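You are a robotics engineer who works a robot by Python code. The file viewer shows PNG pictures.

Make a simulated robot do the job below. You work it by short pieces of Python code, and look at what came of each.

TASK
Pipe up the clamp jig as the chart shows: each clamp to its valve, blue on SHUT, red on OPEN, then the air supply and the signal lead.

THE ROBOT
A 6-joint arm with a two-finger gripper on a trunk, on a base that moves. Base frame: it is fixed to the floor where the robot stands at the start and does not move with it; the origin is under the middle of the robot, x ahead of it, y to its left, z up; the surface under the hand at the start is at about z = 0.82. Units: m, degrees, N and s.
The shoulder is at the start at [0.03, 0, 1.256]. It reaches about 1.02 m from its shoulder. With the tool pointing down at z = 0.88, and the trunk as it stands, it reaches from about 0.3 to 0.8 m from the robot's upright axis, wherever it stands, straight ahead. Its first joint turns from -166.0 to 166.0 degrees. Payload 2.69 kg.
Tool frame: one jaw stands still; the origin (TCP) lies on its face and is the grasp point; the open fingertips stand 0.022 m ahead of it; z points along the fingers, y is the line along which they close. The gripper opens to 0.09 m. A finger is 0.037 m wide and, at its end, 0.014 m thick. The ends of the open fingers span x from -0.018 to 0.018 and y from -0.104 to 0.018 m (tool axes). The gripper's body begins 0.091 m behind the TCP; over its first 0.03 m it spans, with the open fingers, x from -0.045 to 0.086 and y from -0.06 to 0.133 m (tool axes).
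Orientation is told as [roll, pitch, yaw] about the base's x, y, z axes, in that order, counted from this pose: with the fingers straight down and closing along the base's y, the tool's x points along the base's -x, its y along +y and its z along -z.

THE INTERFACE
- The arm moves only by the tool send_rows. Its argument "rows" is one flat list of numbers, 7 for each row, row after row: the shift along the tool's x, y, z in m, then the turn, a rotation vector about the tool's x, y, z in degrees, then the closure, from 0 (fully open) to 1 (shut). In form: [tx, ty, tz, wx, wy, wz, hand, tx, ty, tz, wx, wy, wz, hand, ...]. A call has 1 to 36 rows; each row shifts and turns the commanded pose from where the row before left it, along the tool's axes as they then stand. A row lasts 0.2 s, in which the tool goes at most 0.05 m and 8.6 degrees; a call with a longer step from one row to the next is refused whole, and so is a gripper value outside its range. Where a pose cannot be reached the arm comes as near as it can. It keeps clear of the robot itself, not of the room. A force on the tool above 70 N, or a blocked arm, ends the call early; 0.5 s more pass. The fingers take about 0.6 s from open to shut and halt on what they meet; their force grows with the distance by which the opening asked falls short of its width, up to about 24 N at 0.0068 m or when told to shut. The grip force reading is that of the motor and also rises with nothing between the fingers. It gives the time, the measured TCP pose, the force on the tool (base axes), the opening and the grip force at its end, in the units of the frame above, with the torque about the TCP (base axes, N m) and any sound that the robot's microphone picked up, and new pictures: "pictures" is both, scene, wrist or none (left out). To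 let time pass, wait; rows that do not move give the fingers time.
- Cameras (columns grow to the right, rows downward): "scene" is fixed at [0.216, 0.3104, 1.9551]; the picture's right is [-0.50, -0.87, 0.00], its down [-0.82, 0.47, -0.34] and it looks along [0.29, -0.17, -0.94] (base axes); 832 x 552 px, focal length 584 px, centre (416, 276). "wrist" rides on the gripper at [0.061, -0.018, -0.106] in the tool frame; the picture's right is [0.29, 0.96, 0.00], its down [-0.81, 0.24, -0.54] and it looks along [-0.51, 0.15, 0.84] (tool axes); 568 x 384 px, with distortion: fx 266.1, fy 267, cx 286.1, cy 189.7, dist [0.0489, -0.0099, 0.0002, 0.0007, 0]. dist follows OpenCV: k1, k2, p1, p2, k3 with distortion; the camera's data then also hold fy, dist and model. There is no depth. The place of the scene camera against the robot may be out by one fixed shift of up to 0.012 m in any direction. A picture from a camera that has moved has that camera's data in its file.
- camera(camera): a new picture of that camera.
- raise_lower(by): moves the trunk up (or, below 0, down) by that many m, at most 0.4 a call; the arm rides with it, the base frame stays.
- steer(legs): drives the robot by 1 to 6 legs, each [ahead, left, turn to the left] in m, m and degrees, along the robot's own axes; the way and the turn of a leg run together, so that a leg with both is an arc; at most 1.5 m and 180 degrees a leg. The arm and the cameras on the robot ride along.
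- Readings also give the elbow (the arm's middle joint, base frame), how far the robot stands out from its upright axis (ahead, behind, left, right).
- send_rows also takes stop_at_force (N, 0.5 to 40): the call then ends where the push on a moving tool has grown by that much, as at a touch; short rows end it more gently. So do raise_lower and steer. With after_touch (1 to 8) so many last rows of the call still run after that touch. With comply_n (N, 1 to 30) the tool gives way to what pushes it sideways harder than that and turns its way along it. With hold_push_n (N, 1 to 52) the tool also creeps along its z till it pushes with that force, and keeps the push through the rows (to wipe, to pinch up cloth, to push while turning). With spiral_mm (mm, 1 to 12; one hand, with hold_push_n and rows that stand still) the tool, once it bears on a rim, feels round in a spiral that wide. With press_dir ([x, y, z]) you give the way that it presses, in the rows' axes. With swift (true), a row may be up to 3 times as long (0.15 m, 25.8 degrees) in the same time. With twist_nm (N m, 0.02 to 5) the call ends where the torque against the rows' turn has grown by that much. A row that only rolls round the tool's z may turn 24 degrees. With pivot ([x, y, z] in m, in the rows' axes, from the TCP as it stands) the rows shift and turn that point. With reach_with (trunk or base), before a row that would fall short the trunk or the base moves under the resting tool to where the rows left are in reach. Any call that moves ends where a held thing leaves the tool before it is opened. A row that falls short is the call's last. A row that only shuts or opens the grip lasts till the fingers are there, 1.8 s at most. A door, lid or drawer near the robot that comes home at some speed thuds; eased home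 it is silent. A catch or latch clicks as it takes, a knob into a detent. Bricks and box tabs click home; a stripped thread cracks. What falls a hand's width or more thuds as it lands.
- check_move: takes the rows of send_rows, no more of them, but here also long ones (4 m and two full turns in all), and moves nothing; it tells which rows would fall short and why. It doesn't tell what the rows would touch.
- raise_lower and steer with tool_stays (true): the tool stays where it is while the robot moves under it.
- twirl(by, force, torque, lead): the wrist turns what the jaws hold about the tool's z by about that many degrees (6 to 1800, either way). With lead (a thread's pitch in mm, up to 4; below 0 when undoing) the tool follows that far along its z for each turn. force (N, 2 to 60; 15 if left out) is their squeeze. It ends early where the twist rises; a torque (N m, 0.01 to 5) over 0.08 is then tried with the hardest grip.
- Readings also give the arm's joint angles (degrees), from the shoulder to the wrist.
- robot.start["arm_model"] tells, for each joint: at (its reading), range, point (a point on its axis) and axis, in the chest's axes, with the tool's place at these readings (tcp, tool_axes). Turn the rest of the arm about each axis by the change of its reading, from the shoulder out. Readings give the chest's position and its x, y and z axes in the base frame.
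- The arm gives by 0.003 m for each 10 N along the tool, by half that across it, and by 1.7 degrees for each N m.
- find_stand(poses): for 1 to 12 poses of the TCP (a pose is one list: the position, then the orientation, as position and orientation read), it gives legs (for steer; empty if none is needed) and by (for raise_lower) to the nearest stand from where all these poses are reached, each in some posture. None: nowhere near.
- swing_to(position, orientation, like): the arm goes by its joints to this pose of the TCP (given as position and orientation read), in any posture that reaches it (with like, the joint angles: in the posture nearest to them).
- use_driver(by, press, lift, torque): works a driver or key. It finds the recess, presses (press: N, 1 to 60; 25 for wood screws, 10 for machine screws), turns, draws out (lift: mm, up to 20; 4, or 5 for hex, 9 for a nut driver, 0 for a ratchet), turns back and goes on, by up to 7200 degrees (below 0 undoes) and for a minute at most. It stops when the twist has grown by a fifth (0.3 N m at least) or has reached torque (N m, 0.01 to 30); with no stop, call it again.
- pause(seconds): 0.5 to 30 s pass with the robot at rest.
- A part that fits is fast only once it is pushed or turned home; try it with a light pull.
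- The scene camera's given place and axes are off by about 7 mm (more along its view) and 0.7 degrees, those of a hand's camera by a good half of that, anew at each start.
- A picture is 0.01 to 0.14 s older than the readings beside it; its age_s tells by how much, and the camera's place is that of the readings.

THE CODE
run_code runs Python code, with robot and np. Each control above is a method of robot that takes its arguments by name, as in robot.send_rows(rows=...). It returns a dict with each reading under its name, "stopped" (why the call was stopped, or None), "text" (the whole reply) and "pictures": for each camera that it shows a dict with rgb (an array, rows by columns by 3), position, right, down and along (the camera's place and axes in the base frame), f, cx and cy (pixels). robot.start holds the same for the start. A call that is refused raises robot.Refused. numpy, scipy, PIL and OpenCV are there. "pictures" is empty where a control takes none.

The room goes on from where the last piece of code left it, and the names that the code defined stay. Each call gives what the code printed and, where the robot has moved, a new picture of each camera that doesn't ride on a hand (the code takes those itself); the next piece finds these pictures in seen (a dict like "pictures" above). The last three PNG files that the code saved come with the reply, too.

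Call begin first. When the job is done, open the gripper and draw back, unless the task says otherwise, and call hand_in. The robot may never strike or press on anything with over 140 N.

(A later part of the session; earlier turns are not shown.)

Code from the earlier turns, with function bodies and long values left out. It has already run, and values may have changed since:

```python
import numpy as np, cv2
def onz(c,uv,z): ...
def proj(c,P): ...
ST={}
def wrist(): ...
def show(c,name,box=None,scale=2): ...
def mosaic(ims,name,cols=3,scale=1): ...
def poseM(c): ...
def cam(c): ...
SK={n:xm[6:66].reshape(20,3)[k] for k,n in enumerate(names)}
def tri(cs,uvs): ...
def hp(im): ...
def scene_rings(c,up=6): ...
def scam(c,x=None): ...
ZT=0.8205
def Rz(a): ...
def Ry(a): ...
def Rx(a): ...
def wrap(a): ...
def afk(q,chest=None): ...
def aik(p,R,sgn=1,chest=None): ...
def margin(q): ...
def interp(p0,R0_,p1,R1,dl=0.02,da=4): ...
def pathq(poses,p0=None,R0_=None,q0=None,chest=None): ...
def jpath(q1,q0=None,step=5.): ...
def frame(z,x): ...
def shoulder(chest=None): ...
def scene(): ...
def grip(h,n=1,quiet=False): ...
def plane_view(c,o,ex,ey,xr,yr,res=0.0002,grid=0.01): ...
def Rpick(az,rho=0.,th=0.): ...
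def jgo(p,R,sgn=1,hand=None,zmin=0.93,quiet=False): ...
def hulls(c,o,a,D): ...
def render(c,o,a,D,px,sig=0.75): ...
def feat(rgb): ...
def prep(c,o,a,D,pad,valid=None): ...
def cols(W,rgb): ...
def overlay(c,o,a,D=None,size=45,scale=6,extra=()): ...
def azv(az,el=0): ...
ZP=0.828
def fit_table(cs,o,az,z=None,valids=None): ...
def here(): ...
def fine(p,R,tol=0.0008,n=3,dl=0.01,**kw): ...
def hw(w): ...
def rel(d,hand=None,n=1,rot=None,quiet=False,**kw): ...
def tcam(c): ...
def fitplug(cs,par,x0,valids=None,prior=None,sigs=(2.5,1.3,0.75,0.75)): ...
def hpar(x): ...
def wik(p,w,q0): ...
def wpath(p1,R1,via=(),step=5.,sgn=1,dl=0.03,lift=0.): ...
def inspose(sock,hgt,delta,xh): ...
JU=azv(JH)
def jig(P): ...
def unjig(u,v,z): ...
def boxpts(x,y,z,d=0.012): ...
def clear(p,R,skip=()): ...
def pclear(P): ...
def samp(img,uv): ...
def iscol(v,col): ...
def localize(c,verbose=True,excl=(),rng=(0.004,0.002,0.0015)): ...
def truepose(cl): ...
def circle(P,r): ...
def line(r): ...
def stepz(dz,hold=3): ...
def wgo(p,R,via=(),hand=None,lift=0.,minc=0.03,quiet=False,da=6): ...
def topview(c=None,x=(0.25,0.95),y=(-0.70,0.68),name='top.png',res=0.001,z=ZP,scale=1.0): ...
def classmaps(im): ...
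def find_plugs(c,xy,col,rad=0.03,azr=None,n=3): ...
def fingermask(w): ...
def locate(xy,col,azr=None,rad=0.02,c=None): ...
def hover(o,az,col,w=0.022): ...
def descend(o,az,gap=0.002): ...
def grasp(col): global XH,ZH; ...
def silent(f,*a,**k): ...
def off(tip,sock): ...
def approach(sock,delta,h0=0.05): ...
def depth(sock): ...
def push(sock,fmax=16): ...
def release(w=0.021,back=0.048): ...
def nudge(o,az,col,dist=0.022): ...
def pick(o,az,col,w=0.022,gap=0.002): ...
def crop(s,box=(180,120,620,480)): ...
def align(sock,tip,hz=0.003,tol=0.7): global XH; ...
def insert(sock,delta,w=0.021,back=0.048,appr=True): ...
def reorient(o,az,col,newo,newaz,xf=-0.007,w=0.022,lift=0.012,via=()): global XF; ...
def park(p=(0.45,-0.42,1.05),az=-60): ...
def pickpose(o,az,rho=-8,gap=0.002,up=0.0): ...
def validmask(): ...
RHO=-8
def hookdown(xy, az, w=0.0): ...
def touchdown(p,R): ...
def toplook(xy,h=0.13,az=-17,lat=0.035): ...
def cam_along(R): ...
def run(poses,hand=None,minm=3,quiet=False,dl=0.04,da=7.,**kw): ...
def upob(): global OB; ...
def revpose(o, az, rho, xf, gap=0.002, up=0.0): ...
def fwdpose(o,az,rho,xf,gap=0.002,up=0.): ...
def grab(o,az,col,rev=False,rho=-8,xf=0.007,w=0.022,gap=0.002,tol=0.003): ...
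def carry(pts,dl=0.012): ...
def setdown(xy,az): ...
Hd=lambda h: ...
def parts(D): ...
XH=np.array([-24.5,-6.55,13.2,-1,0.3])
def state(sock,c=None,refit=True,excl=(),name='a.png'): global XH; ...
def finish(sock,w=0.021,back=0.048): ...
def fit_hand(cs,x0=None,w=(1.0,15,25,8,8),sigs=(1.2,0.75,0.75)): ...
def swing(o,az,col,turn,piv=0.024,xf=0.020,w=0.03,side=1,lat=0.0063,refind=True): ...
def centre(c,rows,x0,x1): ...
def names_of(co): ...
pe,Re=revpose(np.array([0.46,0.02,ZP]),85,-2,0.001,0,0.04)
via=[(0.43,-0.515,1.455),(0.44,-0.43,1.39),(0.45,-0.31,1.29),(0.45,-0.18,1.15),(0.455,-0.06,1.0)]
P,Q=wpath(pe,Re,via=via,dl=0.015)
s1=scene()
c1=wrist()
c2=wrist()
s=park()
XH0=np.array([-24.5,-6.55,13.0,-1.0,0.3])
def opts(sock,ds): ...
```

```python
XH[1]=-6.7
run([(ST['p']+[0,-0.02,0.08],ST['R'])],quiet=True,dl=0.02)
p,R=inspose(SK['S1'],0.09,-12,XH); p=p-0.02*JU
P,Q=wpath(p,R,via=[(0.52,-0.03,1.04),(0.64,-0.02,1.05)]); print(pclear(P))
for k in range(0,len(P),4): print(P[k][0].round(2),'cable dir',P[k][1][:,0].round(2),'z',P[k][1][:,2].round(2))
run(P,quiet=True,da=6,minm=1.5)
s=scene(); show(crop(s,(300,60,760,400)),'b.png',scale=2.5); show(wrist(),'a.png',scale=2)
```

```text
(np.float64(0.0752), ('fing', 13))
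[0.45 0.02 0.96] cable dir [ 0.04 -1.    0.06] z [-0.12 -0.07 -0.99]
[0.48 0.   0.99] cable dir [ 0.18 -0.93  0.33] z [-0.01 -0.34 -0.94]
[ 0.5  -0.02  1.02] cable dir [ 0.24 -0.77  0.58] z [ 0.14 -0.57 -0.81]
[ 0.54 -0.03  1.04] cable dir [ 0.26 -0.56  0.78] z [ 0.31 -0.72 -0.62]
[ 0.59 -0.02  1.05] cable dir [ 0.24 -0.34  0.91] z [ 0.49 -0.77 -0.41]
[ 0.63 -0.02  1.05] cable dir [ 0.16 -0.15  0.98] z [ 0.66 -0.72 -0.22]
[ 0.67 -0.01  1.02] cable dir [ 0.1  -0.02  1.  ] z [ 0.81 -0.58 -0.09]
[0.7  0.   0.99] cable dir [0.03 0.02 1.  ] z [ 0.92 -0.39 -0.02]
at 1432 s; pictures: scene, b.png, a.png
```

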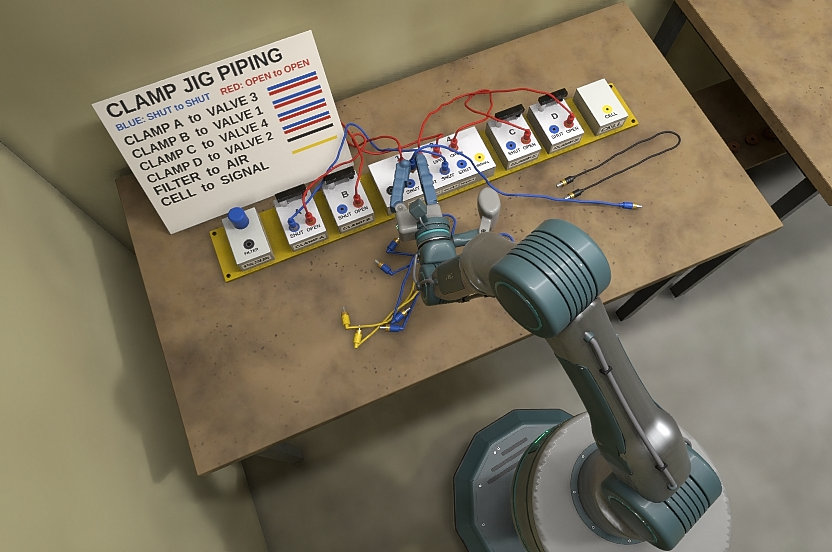

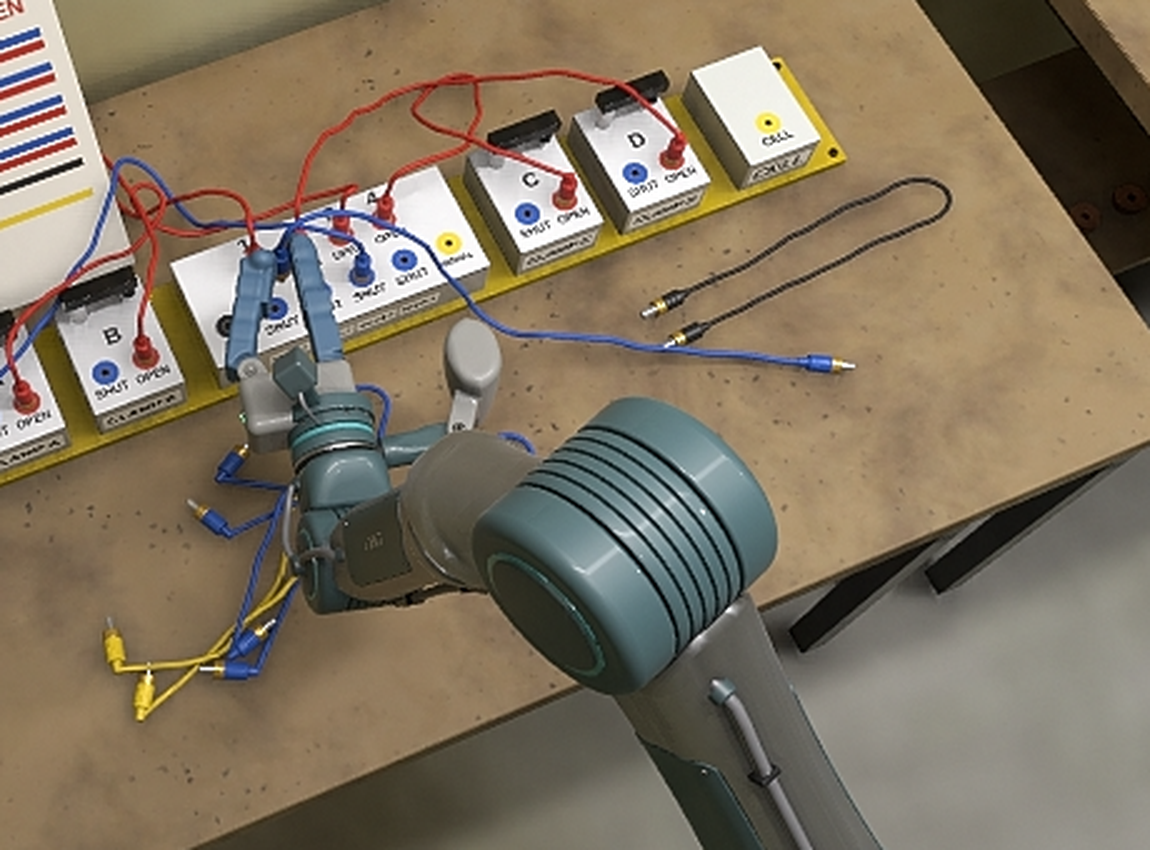

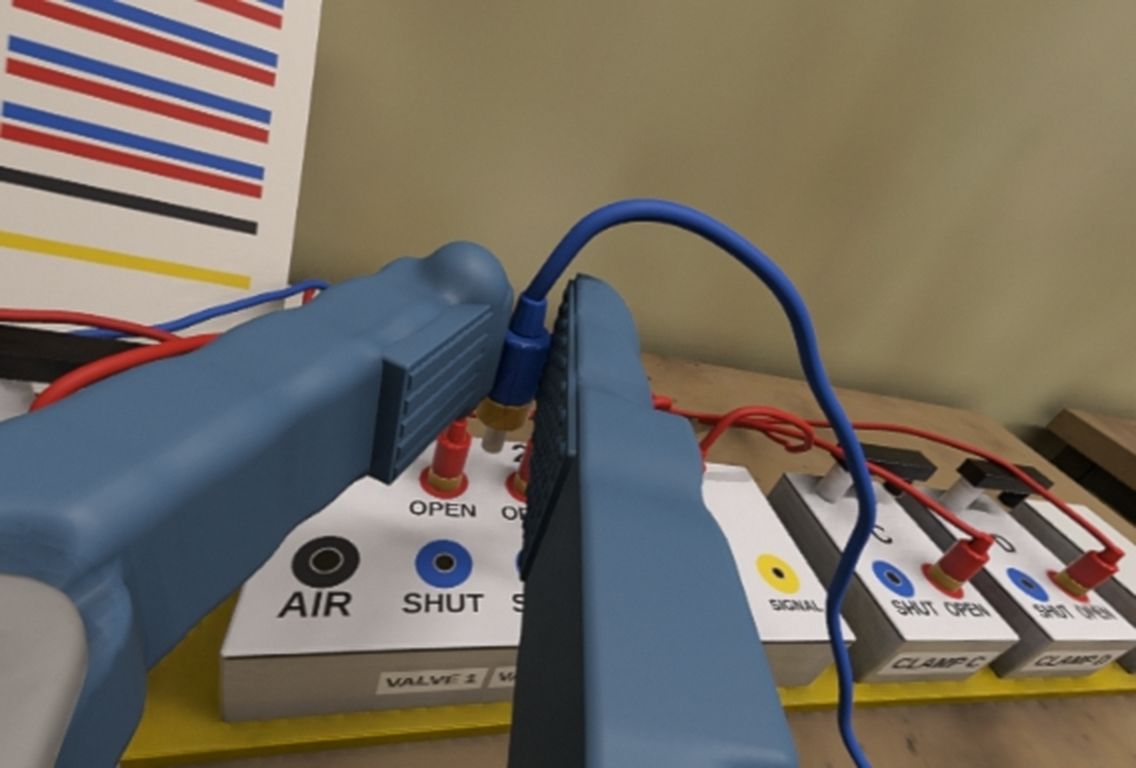

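```python
print(clear(*inspose(SK['S1'],0.0,-12,XH),['fing']),clear(*inspose(SK['S1'],0.0,-12,XH)))
ok=insert('S1',-12); upob()
```

```text
(np.float64(0.0279), ('body', 'table')) (np.float64(0.0047), ('fing', 0))
loc [ 0.08 -0.46  0.16  0.01  0.15 -0.04  0.12] rms 0.21 {'S1': 33, 'S3': 17, 'S4': 48, 'O3': 35, 'O4': 17, 'SIG': 48, 'CS': 48, 'CO': 36}
hand [-23.91  -6.76  12.84  -0.89   0.9 ] 0.18
tip-sock (u,v,z) mm [ 2.25 -2.1   3.51] axis [-1.8 -0.4]
align [ 1.92 -1.28  4.44] [-24.   -6.8  12.8  -0.9   0.6] [0.1, -0.2, -0.5]
align [-0.21 -0.49  4.45] [-24.   -6.8  12.8  -1.    0.5] [0.3, 0.7, -0.1]
align [-0.16 -0.57  4.51] [-24.   -6.8  12.8  -1.    0.5] [-0.1, 1.0, 0.2]
align [ 0.9  -0.1   4.83] [-24.   -6.8  12.8  -1.    0.5] [0.2, 0.2, 0.5]
entered [ 0.01  0.32 -2.34] [-2.2, -0.2, 2.8]
['heard: snap'] at step 6
forces [4.17, 4.82, 7.23, 9.71, 12.19, 10.62, 11.87, 17.12] depth [  0.02   0.14 -11.79] lateral F [-7.19, -1.25]
pull [13.02, 8.79, 4.2, -0.65, -3.89] depth [ -0.2    0.11 -11.64]
SEATED
at 1454 s; pictures: scene, a.png, b.png
```

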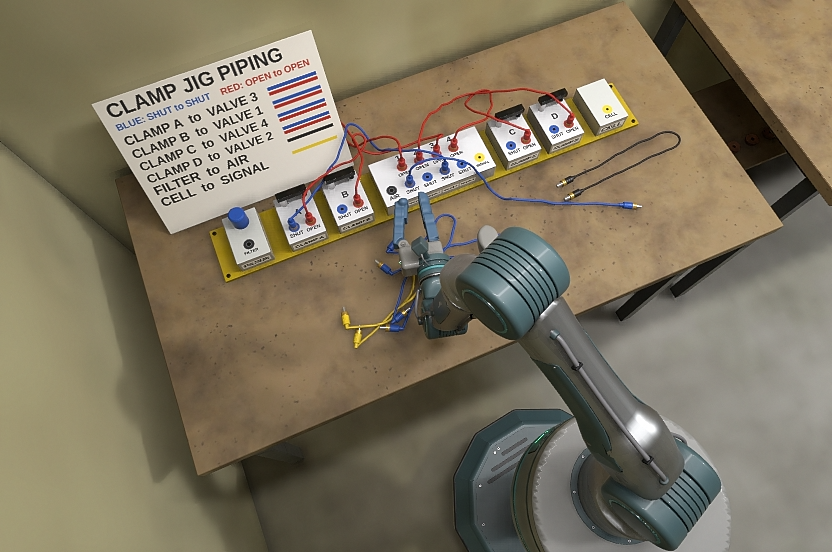

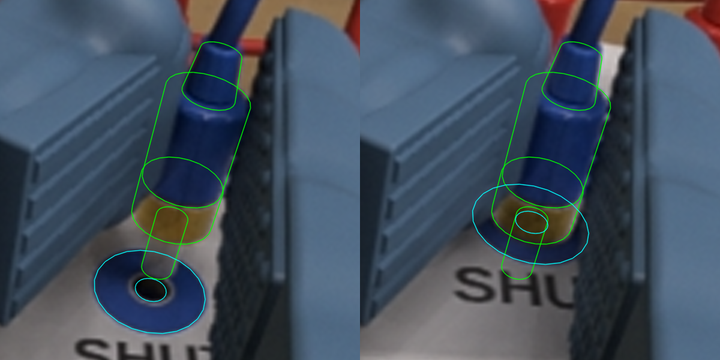

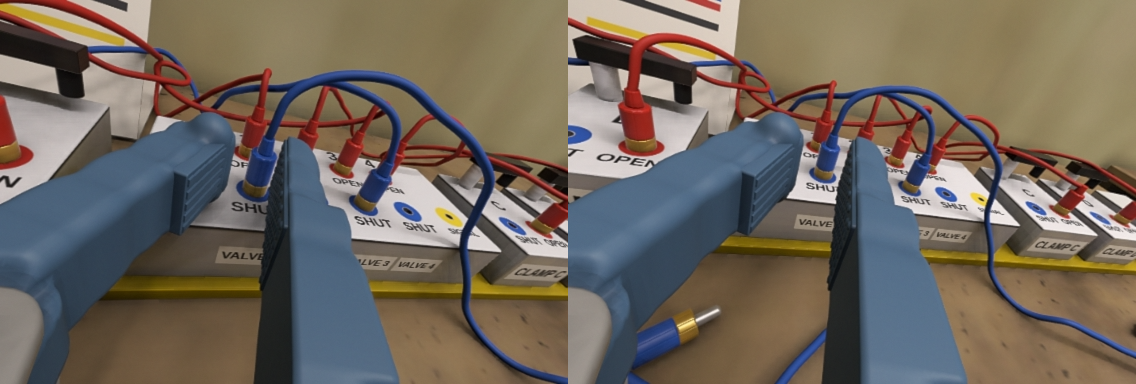

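```python
run([(ST['p']+[-0.03,0,0.12],ST['R'])],quiet=True)
s=scene(); f=find_plugs(s,(0.48,-0.39),'b',0.04); print(f)
o,az,_=f[0]
p,R=pickpose(o,az,RHO,gap=0.004,up=0.09); print(aik(p,R).round(0))
wgo(p,R,via=[(0.56,-0.15,1.10),(0.5,-0.33,1.05)],hand=hw(0.022),quiet=True)
pick(o,az,'b')
```

```text
[(array([ 0.4626, -0.3962,  0.828 ]), -132.0, 1.2), (array([ 0.4906, -0.3717,  0.828 ]), 36.0, 0.92), (array([ 0.4801, -0.3647,  0.828 ]), 78.0, 0.9)]
[40. 32.  0. 98. -0. 42. 92.]
plug [ 0.4666 -0.396   0.828 ] -126.4 score 1.67 cost 0.15
err before descent [ -0.6  -1.1 -17.9]
t 1474.5 p [0.4892, -0.3816, 0.8417] F [0.0, 1.7, 2.5] T [-0.05, 0.01, -0.04] w 0.021 ["stopped in row 15: the force on the tool changed by as much as was asked; the commanded pose now lies on the row's line, as far along as the tool got"]
touch height mm -0.6
t 1475.7 p [0.4877, -0.382, 0.8433] F [0.0, 0.0, 0.7] T [0.02, -0.01, 0.01] w 0.0113 ['mean force: [-0.08, 0.09, -0.15]']
hand [-23.88  -5.95  12.83   0.81   0.3 ] 0.28 w 0.0113
at 1477 s; pictures: scene, a.png
```

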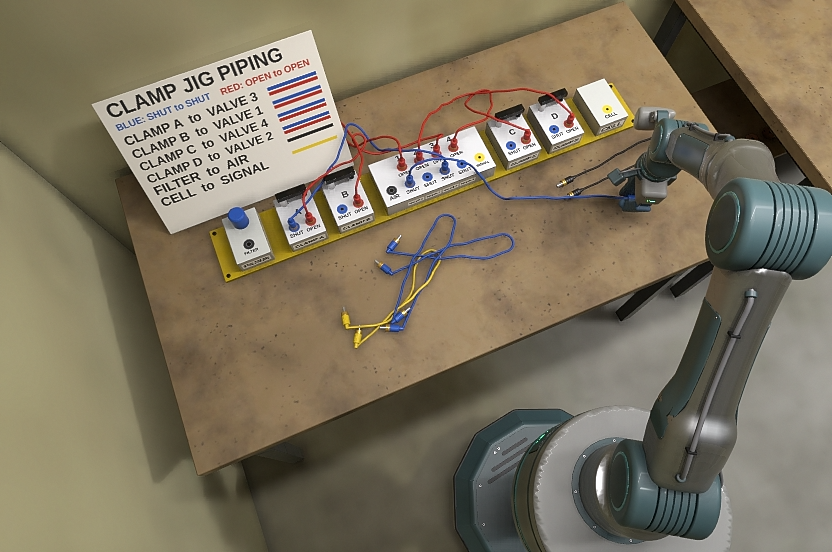

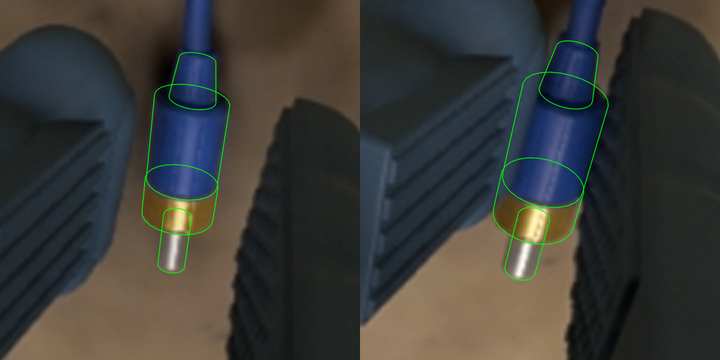

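```python
def lev(u,v,z,delta):
    p,R=inspose(unjig(u,v,0),z,delta,XH); return p,R
p,R=lev(-0.05,0.0,0.40,-15)
P,Q=wpath(p,R,via=[ST['p']+[0.02,0.03,0.10],(0.57,-0.23,1.15)]); print(pclear(P))
for k in range(0,len(P),4): print(P[k][0].round(2),'cable dir',P[k][1][:,0].round(2),'z',P[k][1][:,2].round(2),round(np.linalg.norm(P[k][0]-SK['S1']),2))
run(P,quiet=True,da=6,minm=1.5); s1=scene(); c1=wrist()
P=[lev(0.16,0.02,0.37,-15)]; print(aik(*P[0]).round(0),clear(*P[0]),pathq(P)[1])
run(P,quiet=True,dl=0.02); s2=scene(); c2=wrist()
mosaic([crop(s1,(250,0,650,300)),crop(s2,(250,0,650,300))],'b.png',cols=2,scale=2); mosaic([c1['rgb'],c2['rgb']],'a.png',cols=2,scale=1.3)
```

```text
(np.float64(0.0441), ('fing', 'table'))
[ 0.49 -0.37  0.89] cable dir [ 0.44  0.9  -0.07] z [ 0.1  -0.13 -0.99] 0.46
[ 0.51 -0.35  0.98] cable dir [-0.26  0.89 -0.36] z [ 0.11 -0.35 -0.93] 0.44
[ 0.53 -0.3   1.05] cable dir [-0.81  0.37 -0.45] z [ 0.22 -0.53 -0.82] 0.41
[ 0.56 -0.25  1.12] cable dir [-0.92 -0.31 -0.24] z [ 0.39 -0.65 -0.65] 0.4
[ 0.59 -0.18  1.18] cable dir [-0.65 -0.72  0.23] z [ 0.59 -0.67 -0.46] 0.39
[ 0.63 -0.11  1.23] cable dir [-0.26 -0.65  0.72] z [ 0.77 -0.59 -0.26] 0.4
[ 0.66 -0.04  1.28] cable dir [-0.02 -0.17  0.99] z [ 0.9  -0.43 -0.05] 0.42
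[  -5.   36.    0.   75. -123.   34.  -51.] (np.float64(0.0518), ('fing', 3)) 28.92039911089209
at 1492 s; pictures: scene, b.png, a.png
```

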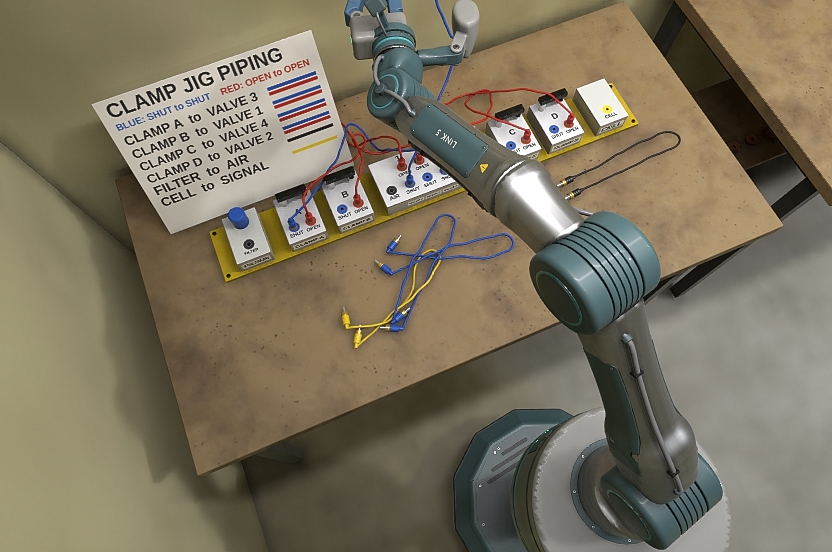

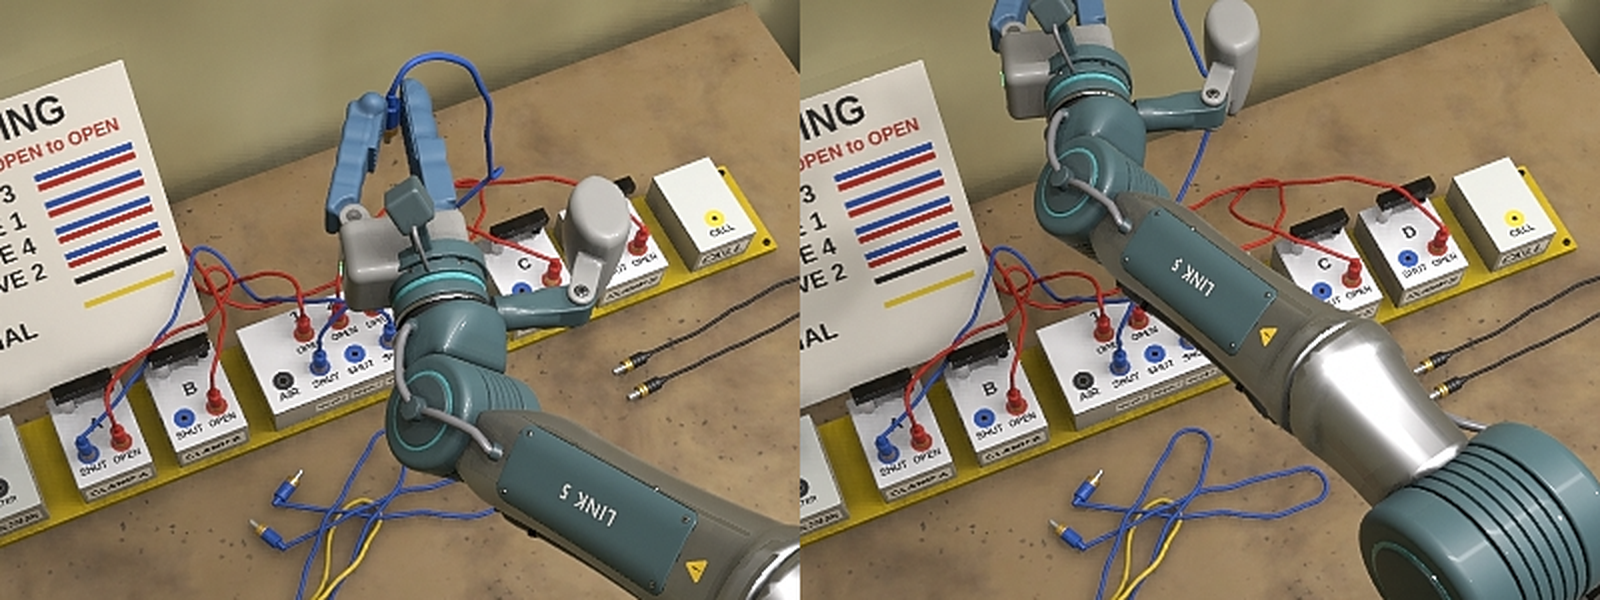

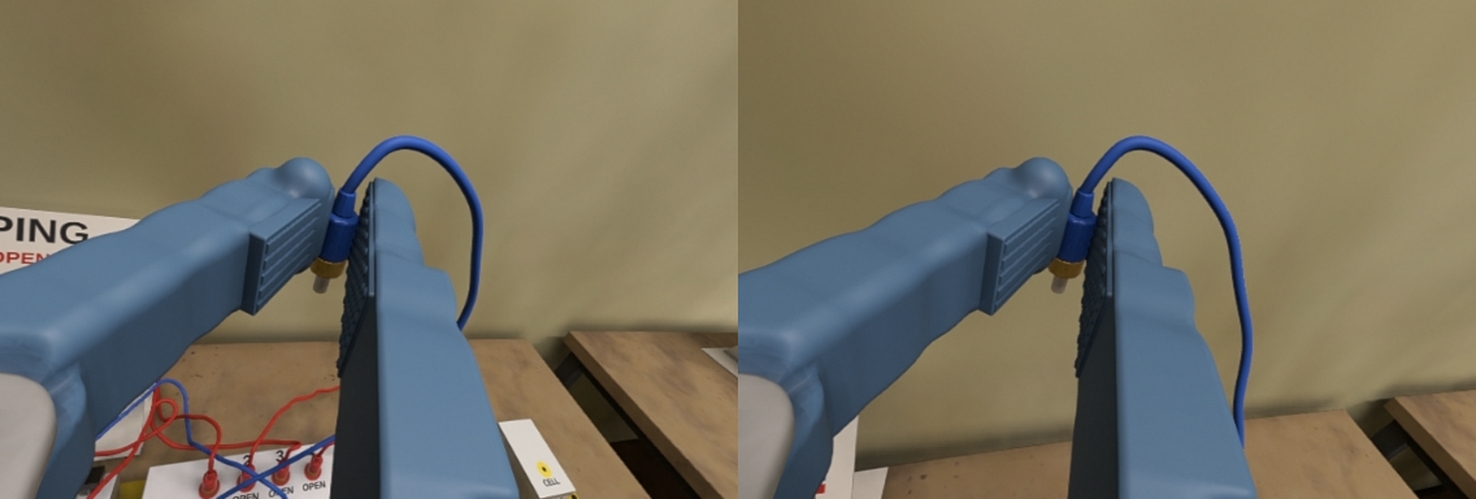

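```python
P=[lev(0.16,0.02,0.19,-15),lev(0.02,0.04,0.17,-15)]; 
PP=[x for a,b in zip([(ST['p'],ST['R'])]+P[:-1],P) for x in interp(*a,*b)]; print(pclear(PP),pathq(P)[1])
run(P,quiet=True,dl=0.02); s1=scene(); c1=wrist()
P=[lev(-0.01,0.12,0.15,-15),lev(-0.01,0.193,0.11,-15)]
PP=[x for a,b in zip([(ST['p'],ST['R'])]+P[:-1],P) for x in interp(*a,*b)]; print(pclear(PP),pathq(P)[1])
run(P,quiet=True,dl=0.02); s2=scene(); c2=wrist()
mosaic([crop(s1,(250,0,650,300)),crop(s2,(250,0,650,300))],'b.png',cols=2,scale=2); mosaic([c1['rgb'],c2['rgb']],'a.png',cols=2,scale=1.3)
for d in (-20,-15,-10,-5): print(d,clear(*inspose(SK['BS'],0.0,d,XH)),min(clear(*inspose(SK['BS'],0.0,d,XH),['fing'])[0],1))
```

```text
(np.float64(0.021), ('fing', 3)) 22.16322557964679
(np.float64(0.0766), ('fing', 3)) 24.063567876987662
-20 (np.float64(-0.0), ('fing', 12)) 0.028
-15 (np.float64(0.0001), ('fing', 12)) 0.028
-10 (np.float64(0.0004), ('fing', 12)) 0.028
-5 (np.float64(0.0009), ('fing', 12)) 0.028
at 1499 s; pictures: scene, b.png, a.png
```

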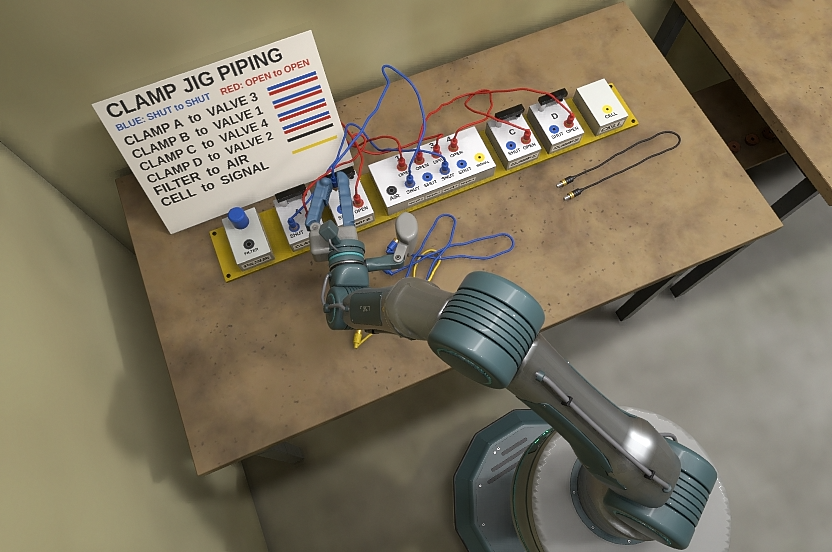

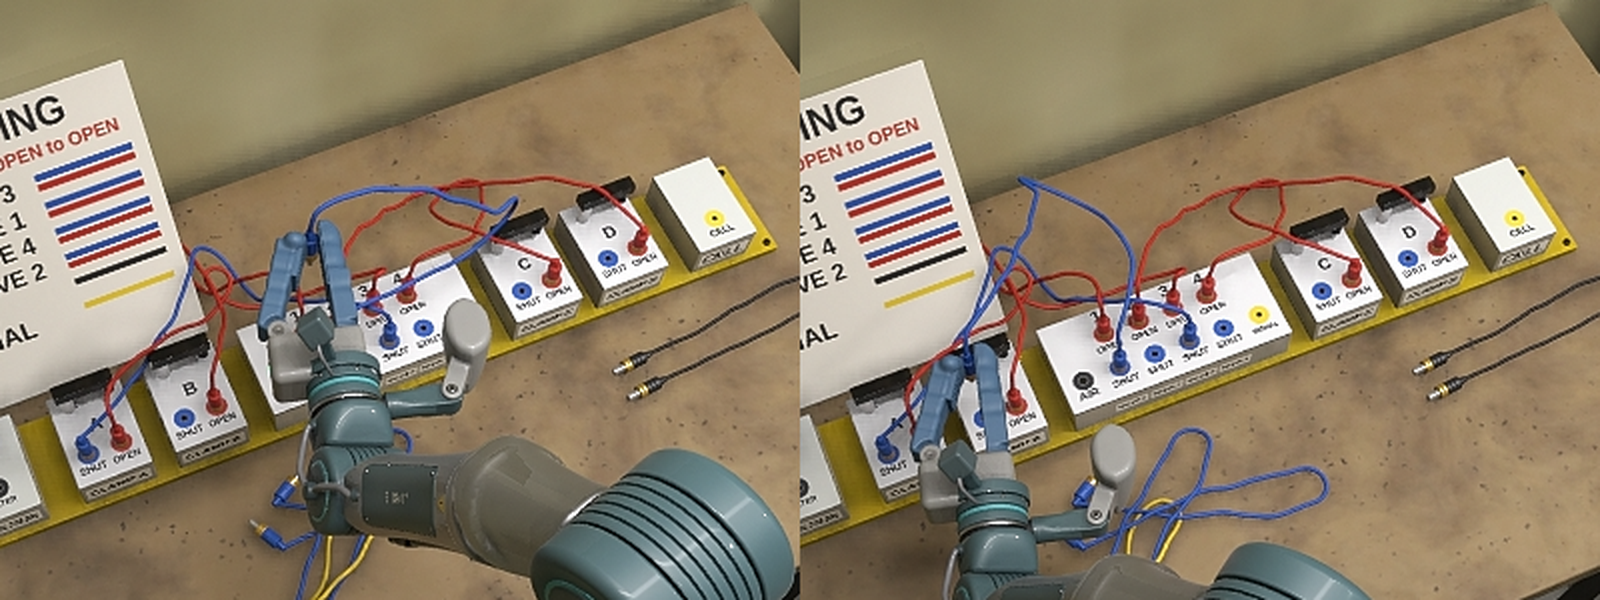

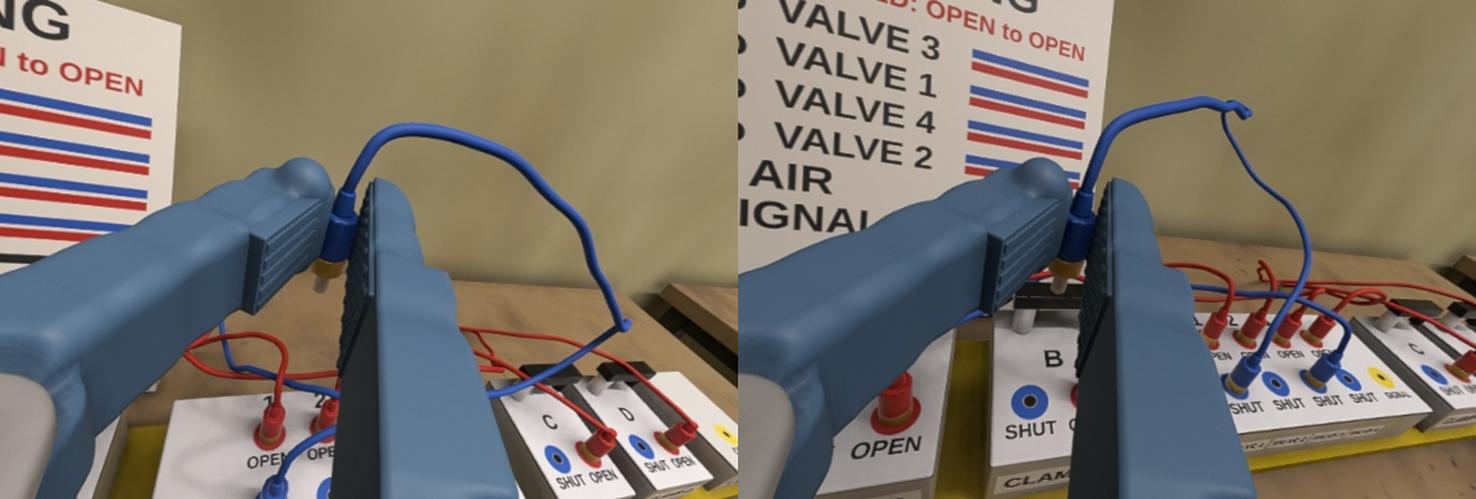

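```python
ok=insert('BS',-15); upob()
```

```text
loc [ 0.09 -0.11  0.42 -0.01  0.04 -0.03  0.11] rms 0.18 {'BS': 36, 'AIR': 48, 'S1': 34, 'S2': 46, 'S3': 27, 'S4': 35, 'O1': 36, 'O2': 26, 'O3': 25, 'O4': 31, 'SIG': 44}
hand [-24.77  -6.38  14.84  -0.99  -0.02] 0.19
tip-sock (u,v,z) mm [-0.46  0.75  7.44] axis [-0.6  0.4]
align [-0.47 -0.34  3.33] [-24.7  -6.4  14.8  -0.8   0.1] [0.3, -0.1, 0.1]
align [0.49 0.05 3.88] [-24.7  -6.4  14.8  -0.9   0.1] [-0.2, -0.9, -0.2]
entered [ 1.47 -0.68 -3.74] [0.4, -0.9, 3.3]
['heard: snap'] at step 5
forces [2.93, 4.71, 6.88, 10.2, 9.36, 8.99, 12.96, 15.67, 17.79] depth [  0.72   0.04 -12.77] lateral F [-4.68, -1.85]
pull [16.23, 10.86, 7.3, 2.76, 0.18, -3.84] depth [  0.56   0.03 -12.67]
SEATED
at 1523 s; pictures: scene, a.png, b.png
```

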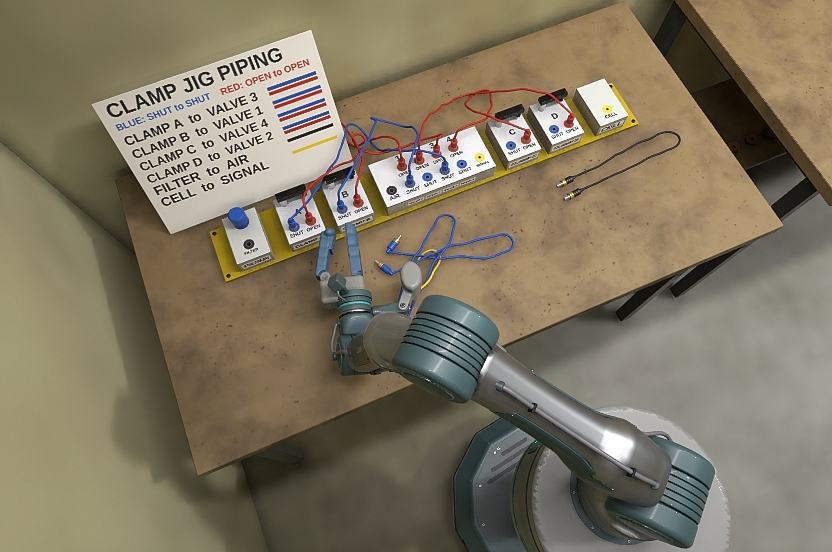

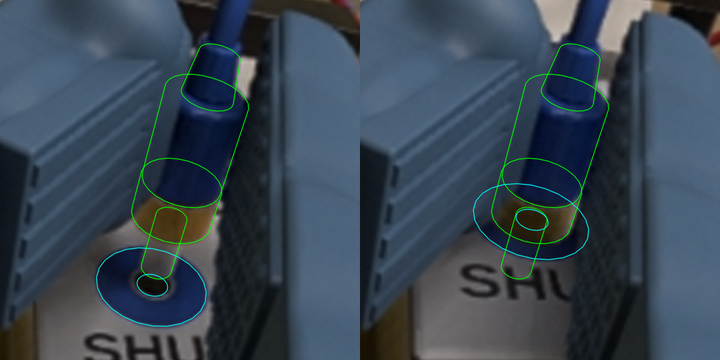

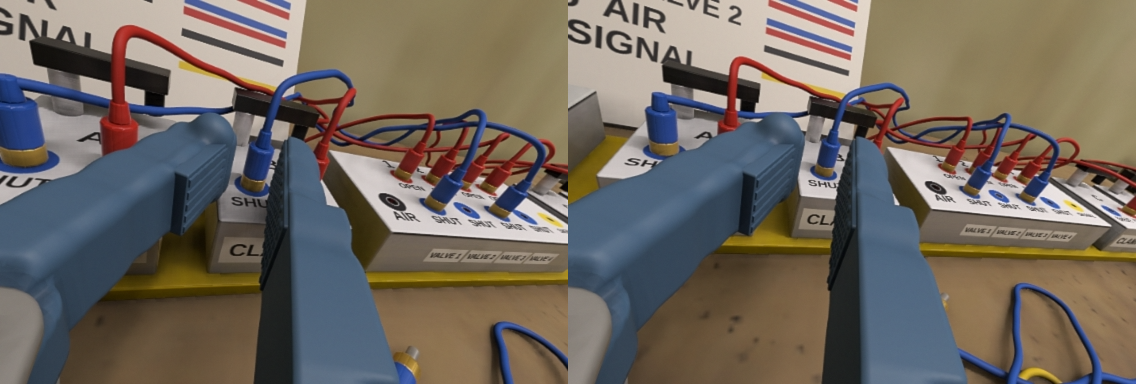

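```python
run([(ST['p']+[-0.03,0,0.12],ST['R'])],quiet=True)
p,R=toplook((0.59,0.05),h=0.08)
wgo(p,R,hand=hw(0.09),quiet=True,via=[(0.60,0.13,1.08)])
c=wrist(); show(c,'a.png',scale=2)
p,R=toplook((0.52,0.20),h=0.08); run([(p,R)],quiet=True)
c2=wrist(); show(c2,'b.png',scale=2)
topview(cam(c),x=(0.46,0.70),y=(-0.14,0.22),res=0.0003,name='c.png')
```

```text
at 1537 s; pictures: scene, a.png, b.png, c.png
```

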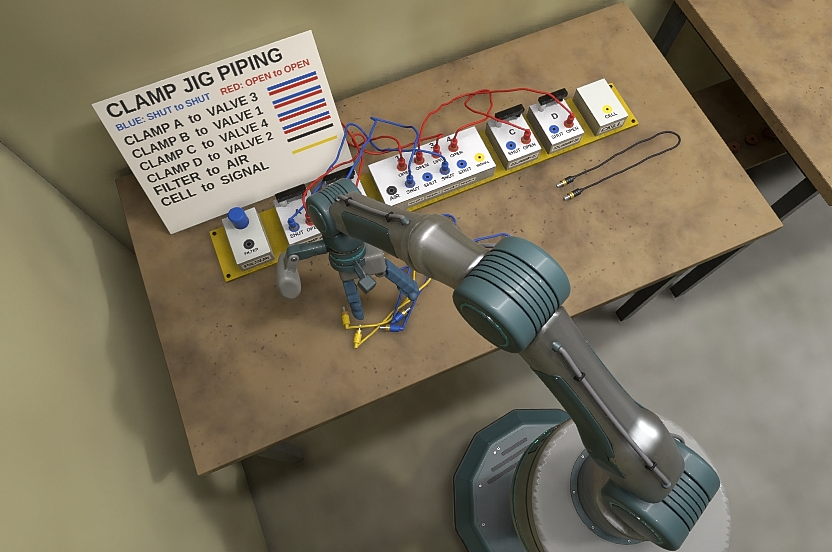

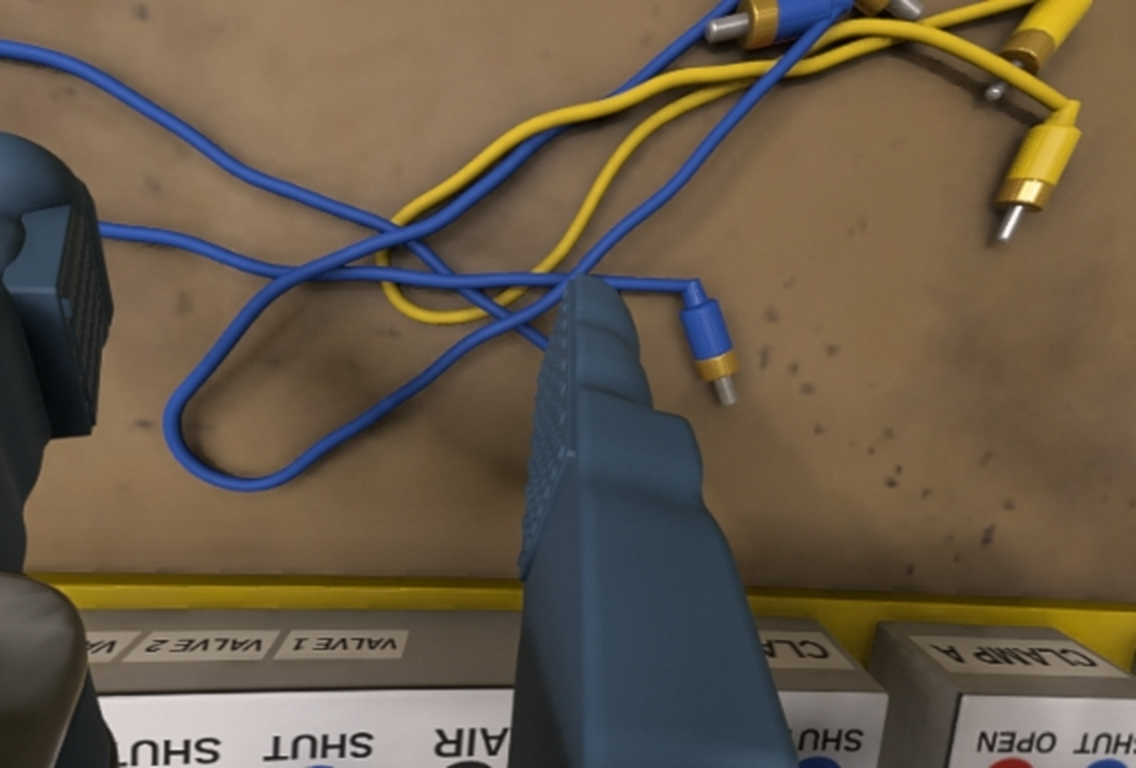

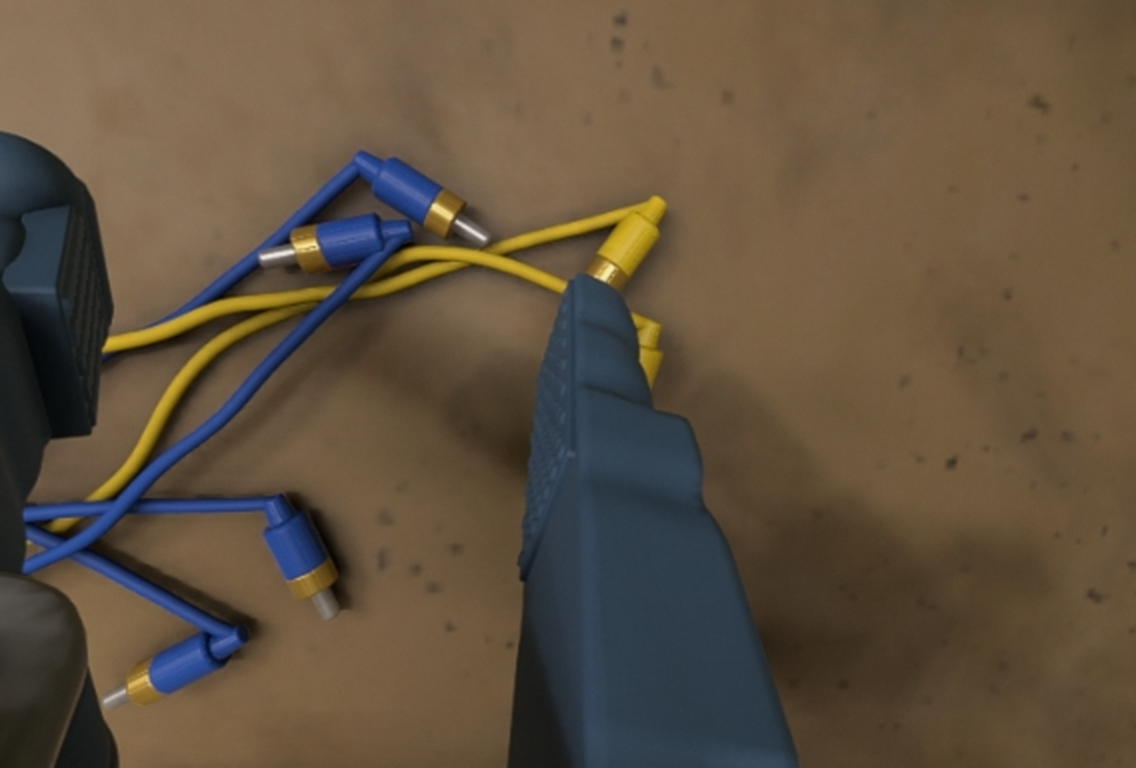

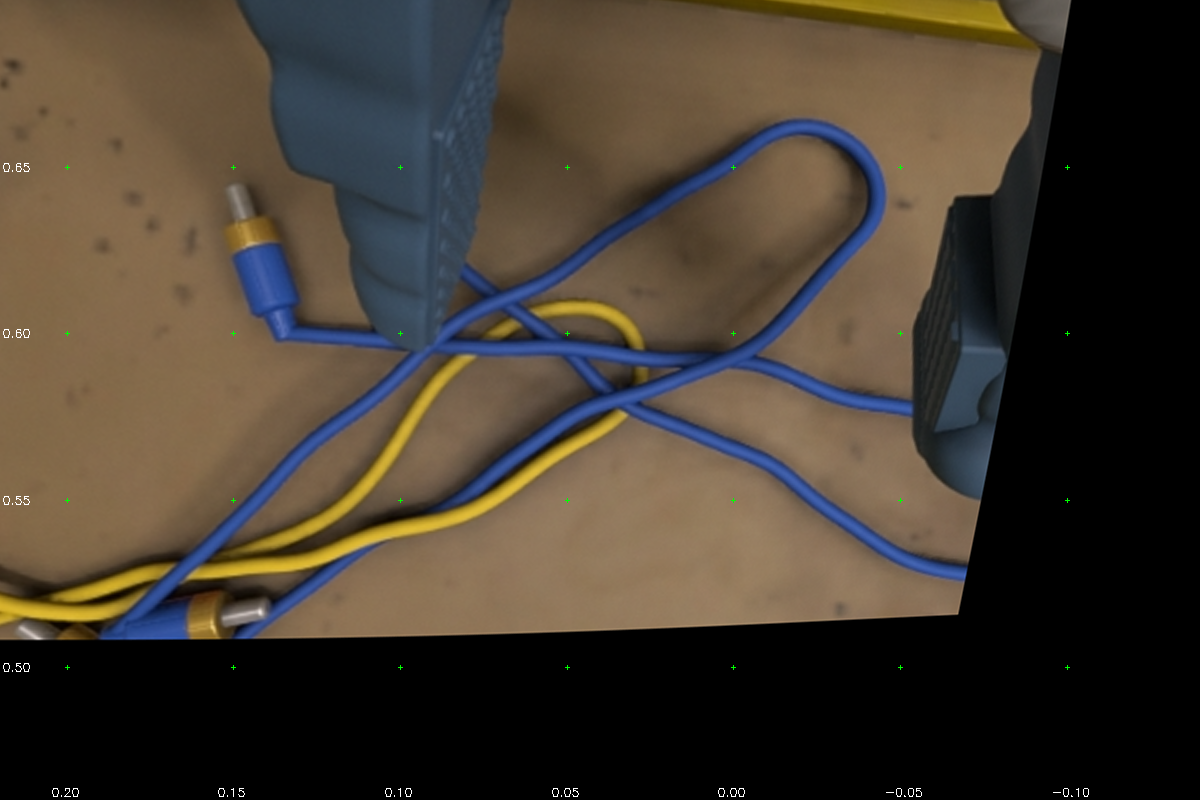

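```python
p,R=toplook((0.60,-0.07),h=0.07); run([(p,R)],quiet=True); c3=wrist()
p,R=toplook((0.66,0.03),h=0.09); print(clear(p,R)); run([(p,R)],quiet=True); c4=wrist()
def bluemask(im):
    f=im.astype(float); return np.clip((f[...,2]-f[...,0])/(f.sum(2)+10)+0.1,0,None)*(f[...,2]>f[...,0]*1.3)
def strand(cs,pts,zs=np.arange(0.820,0.862,0.001),wid=0.012):
    out=[]
    for (x,y,a) in pts:
        n=np.cross([0,0,1],azv(a)); t=np.arange(-wid,wid+1e-6,0.0002); res=[]
        for z in zs:
            cen=[]
            for C in cs:
                uv=np.array([proj(C,np.array([x,y,z])+n*tt) for tt in t]); v=samp(C['rgb'].astype(float),uv)
                m=((v[:,2]>v[:,0]*1.4)&(v[:,2]>40)).astype(float); cen.append((m*t).sum()/m.sum() if m.sum()>8 else np.nan)
            res.append(cen)
        res=np.array(res); sd=np.nanstd(res,1)+1e3*(np.isnan(res).sum(1)>len(cs)-2); k=np.nanargmin(sd)
        out.append(np.array([x,y,zs[k]])+n*np.nanmean(res[k])); print(out[-1].round(4),round(sd[k]*1000,2),(res[k]*1000).round(1),(sd[[max(k-3,0),min(k+3,len(zs)-1)]]*1000).round(2))
    return out
CS_=[cam(c),cam(c3),cam(c4)]; print([C['position'].round(3) for C in CS_])
strand(CS_,[(0.570,0.128,-45),(0.620,0.052,-50),(0.636,0.026,-58),(0.651,0.0,-55),(0.662,-0.022,-90),(0.64,-0.043,180),(0.615,-0.024,140),(0.585,0.025,110)],wid=0.011)
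mosaic([c3['rgb'],c4['rgb']],'a.png',cols=2,scale=1.3)
```

```text
(np.float64(0.0153), ('body', 3))
[array([0.602, 0.068, 1.017]), array([ 0.614, -0.056,  1.007]), array([0.674, 0.048, 1.027])]
[0.5676 0.1256 0.834 ] 0.05 [-3.4 -3.3  nan] [0.7  0.55]
[0.6187 0.0509 0.832 ] 0.16 [-1.5 -1.9 -1.7] [0.62 0.85]
[0.6363 0.0262 0.828 ] 0.12 [0.5 0.3 0.2] [0.7  0.66]
[0.6517 0.0005 0.825 ] 0.12 [1.  0.8 0.7] [0.78 0.69]
[ 0.662 -0.022  0.857] 0.0 [nan  0.  0.] [0.3 0.4]
[ 0.64  -0.039  0.836] 0.61 [-4.7 -4.  -3.2] [0.98 1.02]
[ 0.6152 -0.0238  0.832 ] 0.29 [-0.7  0.  -0.2] [0.6 1.2]
[0.5868 0.0257 0.849 ] 0.4 [-1.4 -2.4 -2. ] [0.6 1.1]
at 1541 s; pictures: scene, a.png
```

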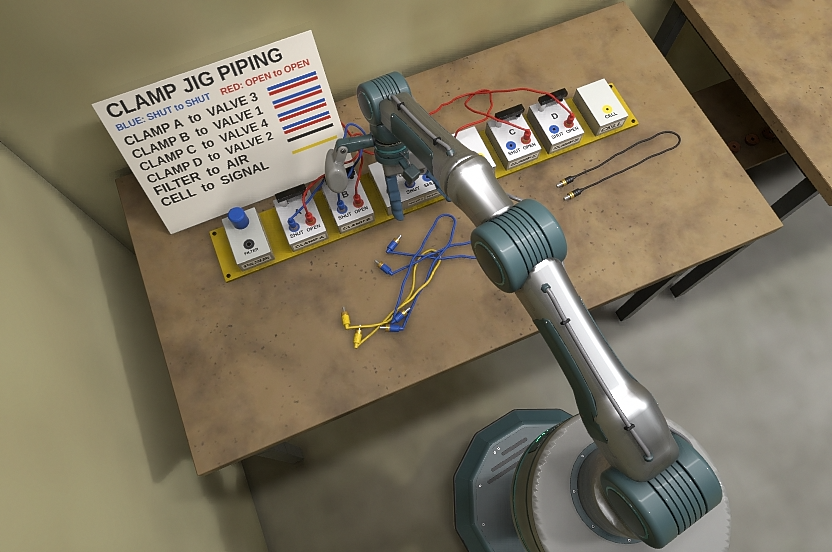

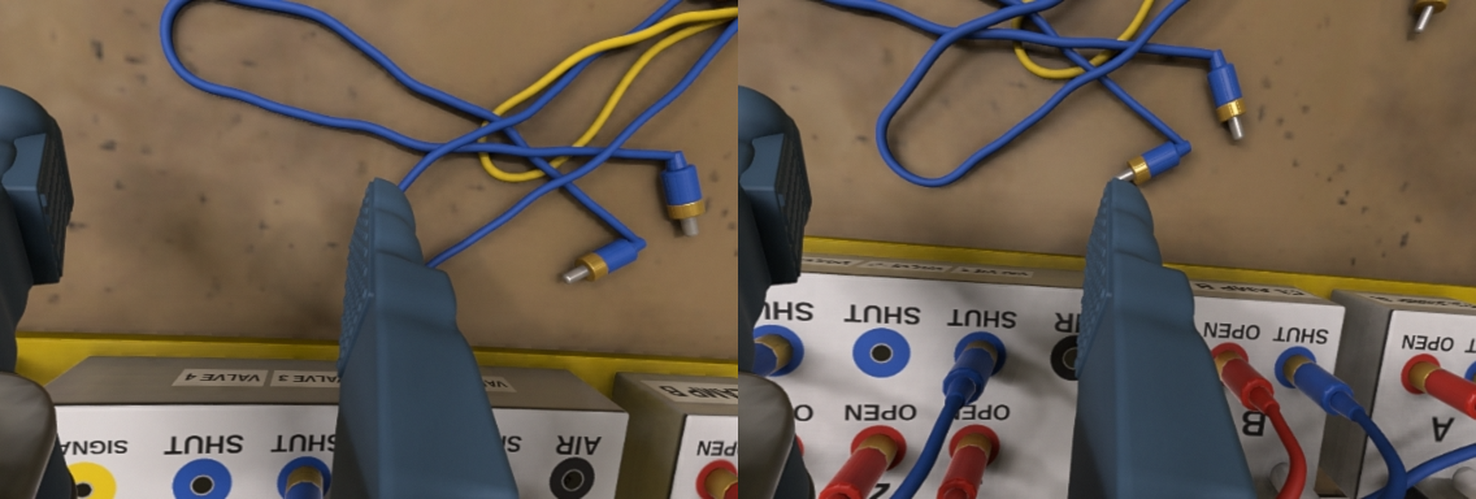

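```python
pts=strand(CS_,[(0.605,-0.014,135),(0.611,-0.020,138),(0.617,-0.026,138),(0.623,-0.032,138),(0.629,-0.037,145)],wid=0.006,zs=np.arange(0.822,0.84,0.0005))
def pinchpose(P,az,rho=-8,gap=0.003,up=0.):
    R=Rpick(az,rho); left=np.cross([0,0,1],azv(az))
    hgt=P[2]-ZT; d=hgt/np.cos(np.radians(rho))
    return np.array(P)-R@np.array([0,-0.0023,0.022-d])+left*gap+[0,0,up],R
PC=np.array([0.617,-0.026,0.832]); p,R=pinchpose(PC,-43,up=0.03); print(p,clear(p,R,['fing']),clear(*pinchpose(PC,-43),['fing']))
run([(ST['p']+[-0.06,-0.03,0.0],ST['R'])],quiet=True)
wgo(p+[0,0,0.04],R,hand=hw(0.018),quiet=True); run([(p,R)],quiet=True,dl=0.015); c5=wrist()
im=c5['rgb'].copy(); im=cv2.resize(im,None,fx=2,fy=2,interpolation=cv2.INTER_CUBIC)
for q_ in pts: cv2.circle(im,tuple(int(round(v*2+0.5)) for v in proj(cam(c5),q_)),2,(0,255,0),-1)
p0,R_=pinchpose(PC,-43)
for cx,cy in [(-0.018,0),(0.018,0),(0.018,0.014),(-0.018,0.014)]: cv2.circle(im,tuple(int(round(v*2+0.5)) for v in proj(cam(c5),p0+R_@[cx,cy,0.022])),2,(255,0,0),-1)
show(im,'a.png',scale=1)
```

```text
[ 0.6053 -0.0137  0.8345] 0.08 [-0.5 -0.4 -0.3] [0.41 0.4 ]
[ 0.6114 -0.0195  0.8335] 0.12 [-0.8 -0.7 -0.5] [0.49 0.36]
[ 0.6171 -0.0259  0.831 ] 0.28 [-0.6 -0.  -0. ] [0.39 0.45]
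[ 0.6232 -0.0318  0.83  ] 0.26 [-0.6 -0.  -0.1] [0.39 0.45]
[ 0.6294 -0.0364  0.8325] 0.09 [-0.9 -0.7 -0.7] [0.29 0.4 ]
[ 0.6196 -0.0232  0.8726] (np.float64(0.0539), ('side', 15)) (np.float64(0.0308), ('side', 15))
at 1546 s; pictures: scene, a.png
```

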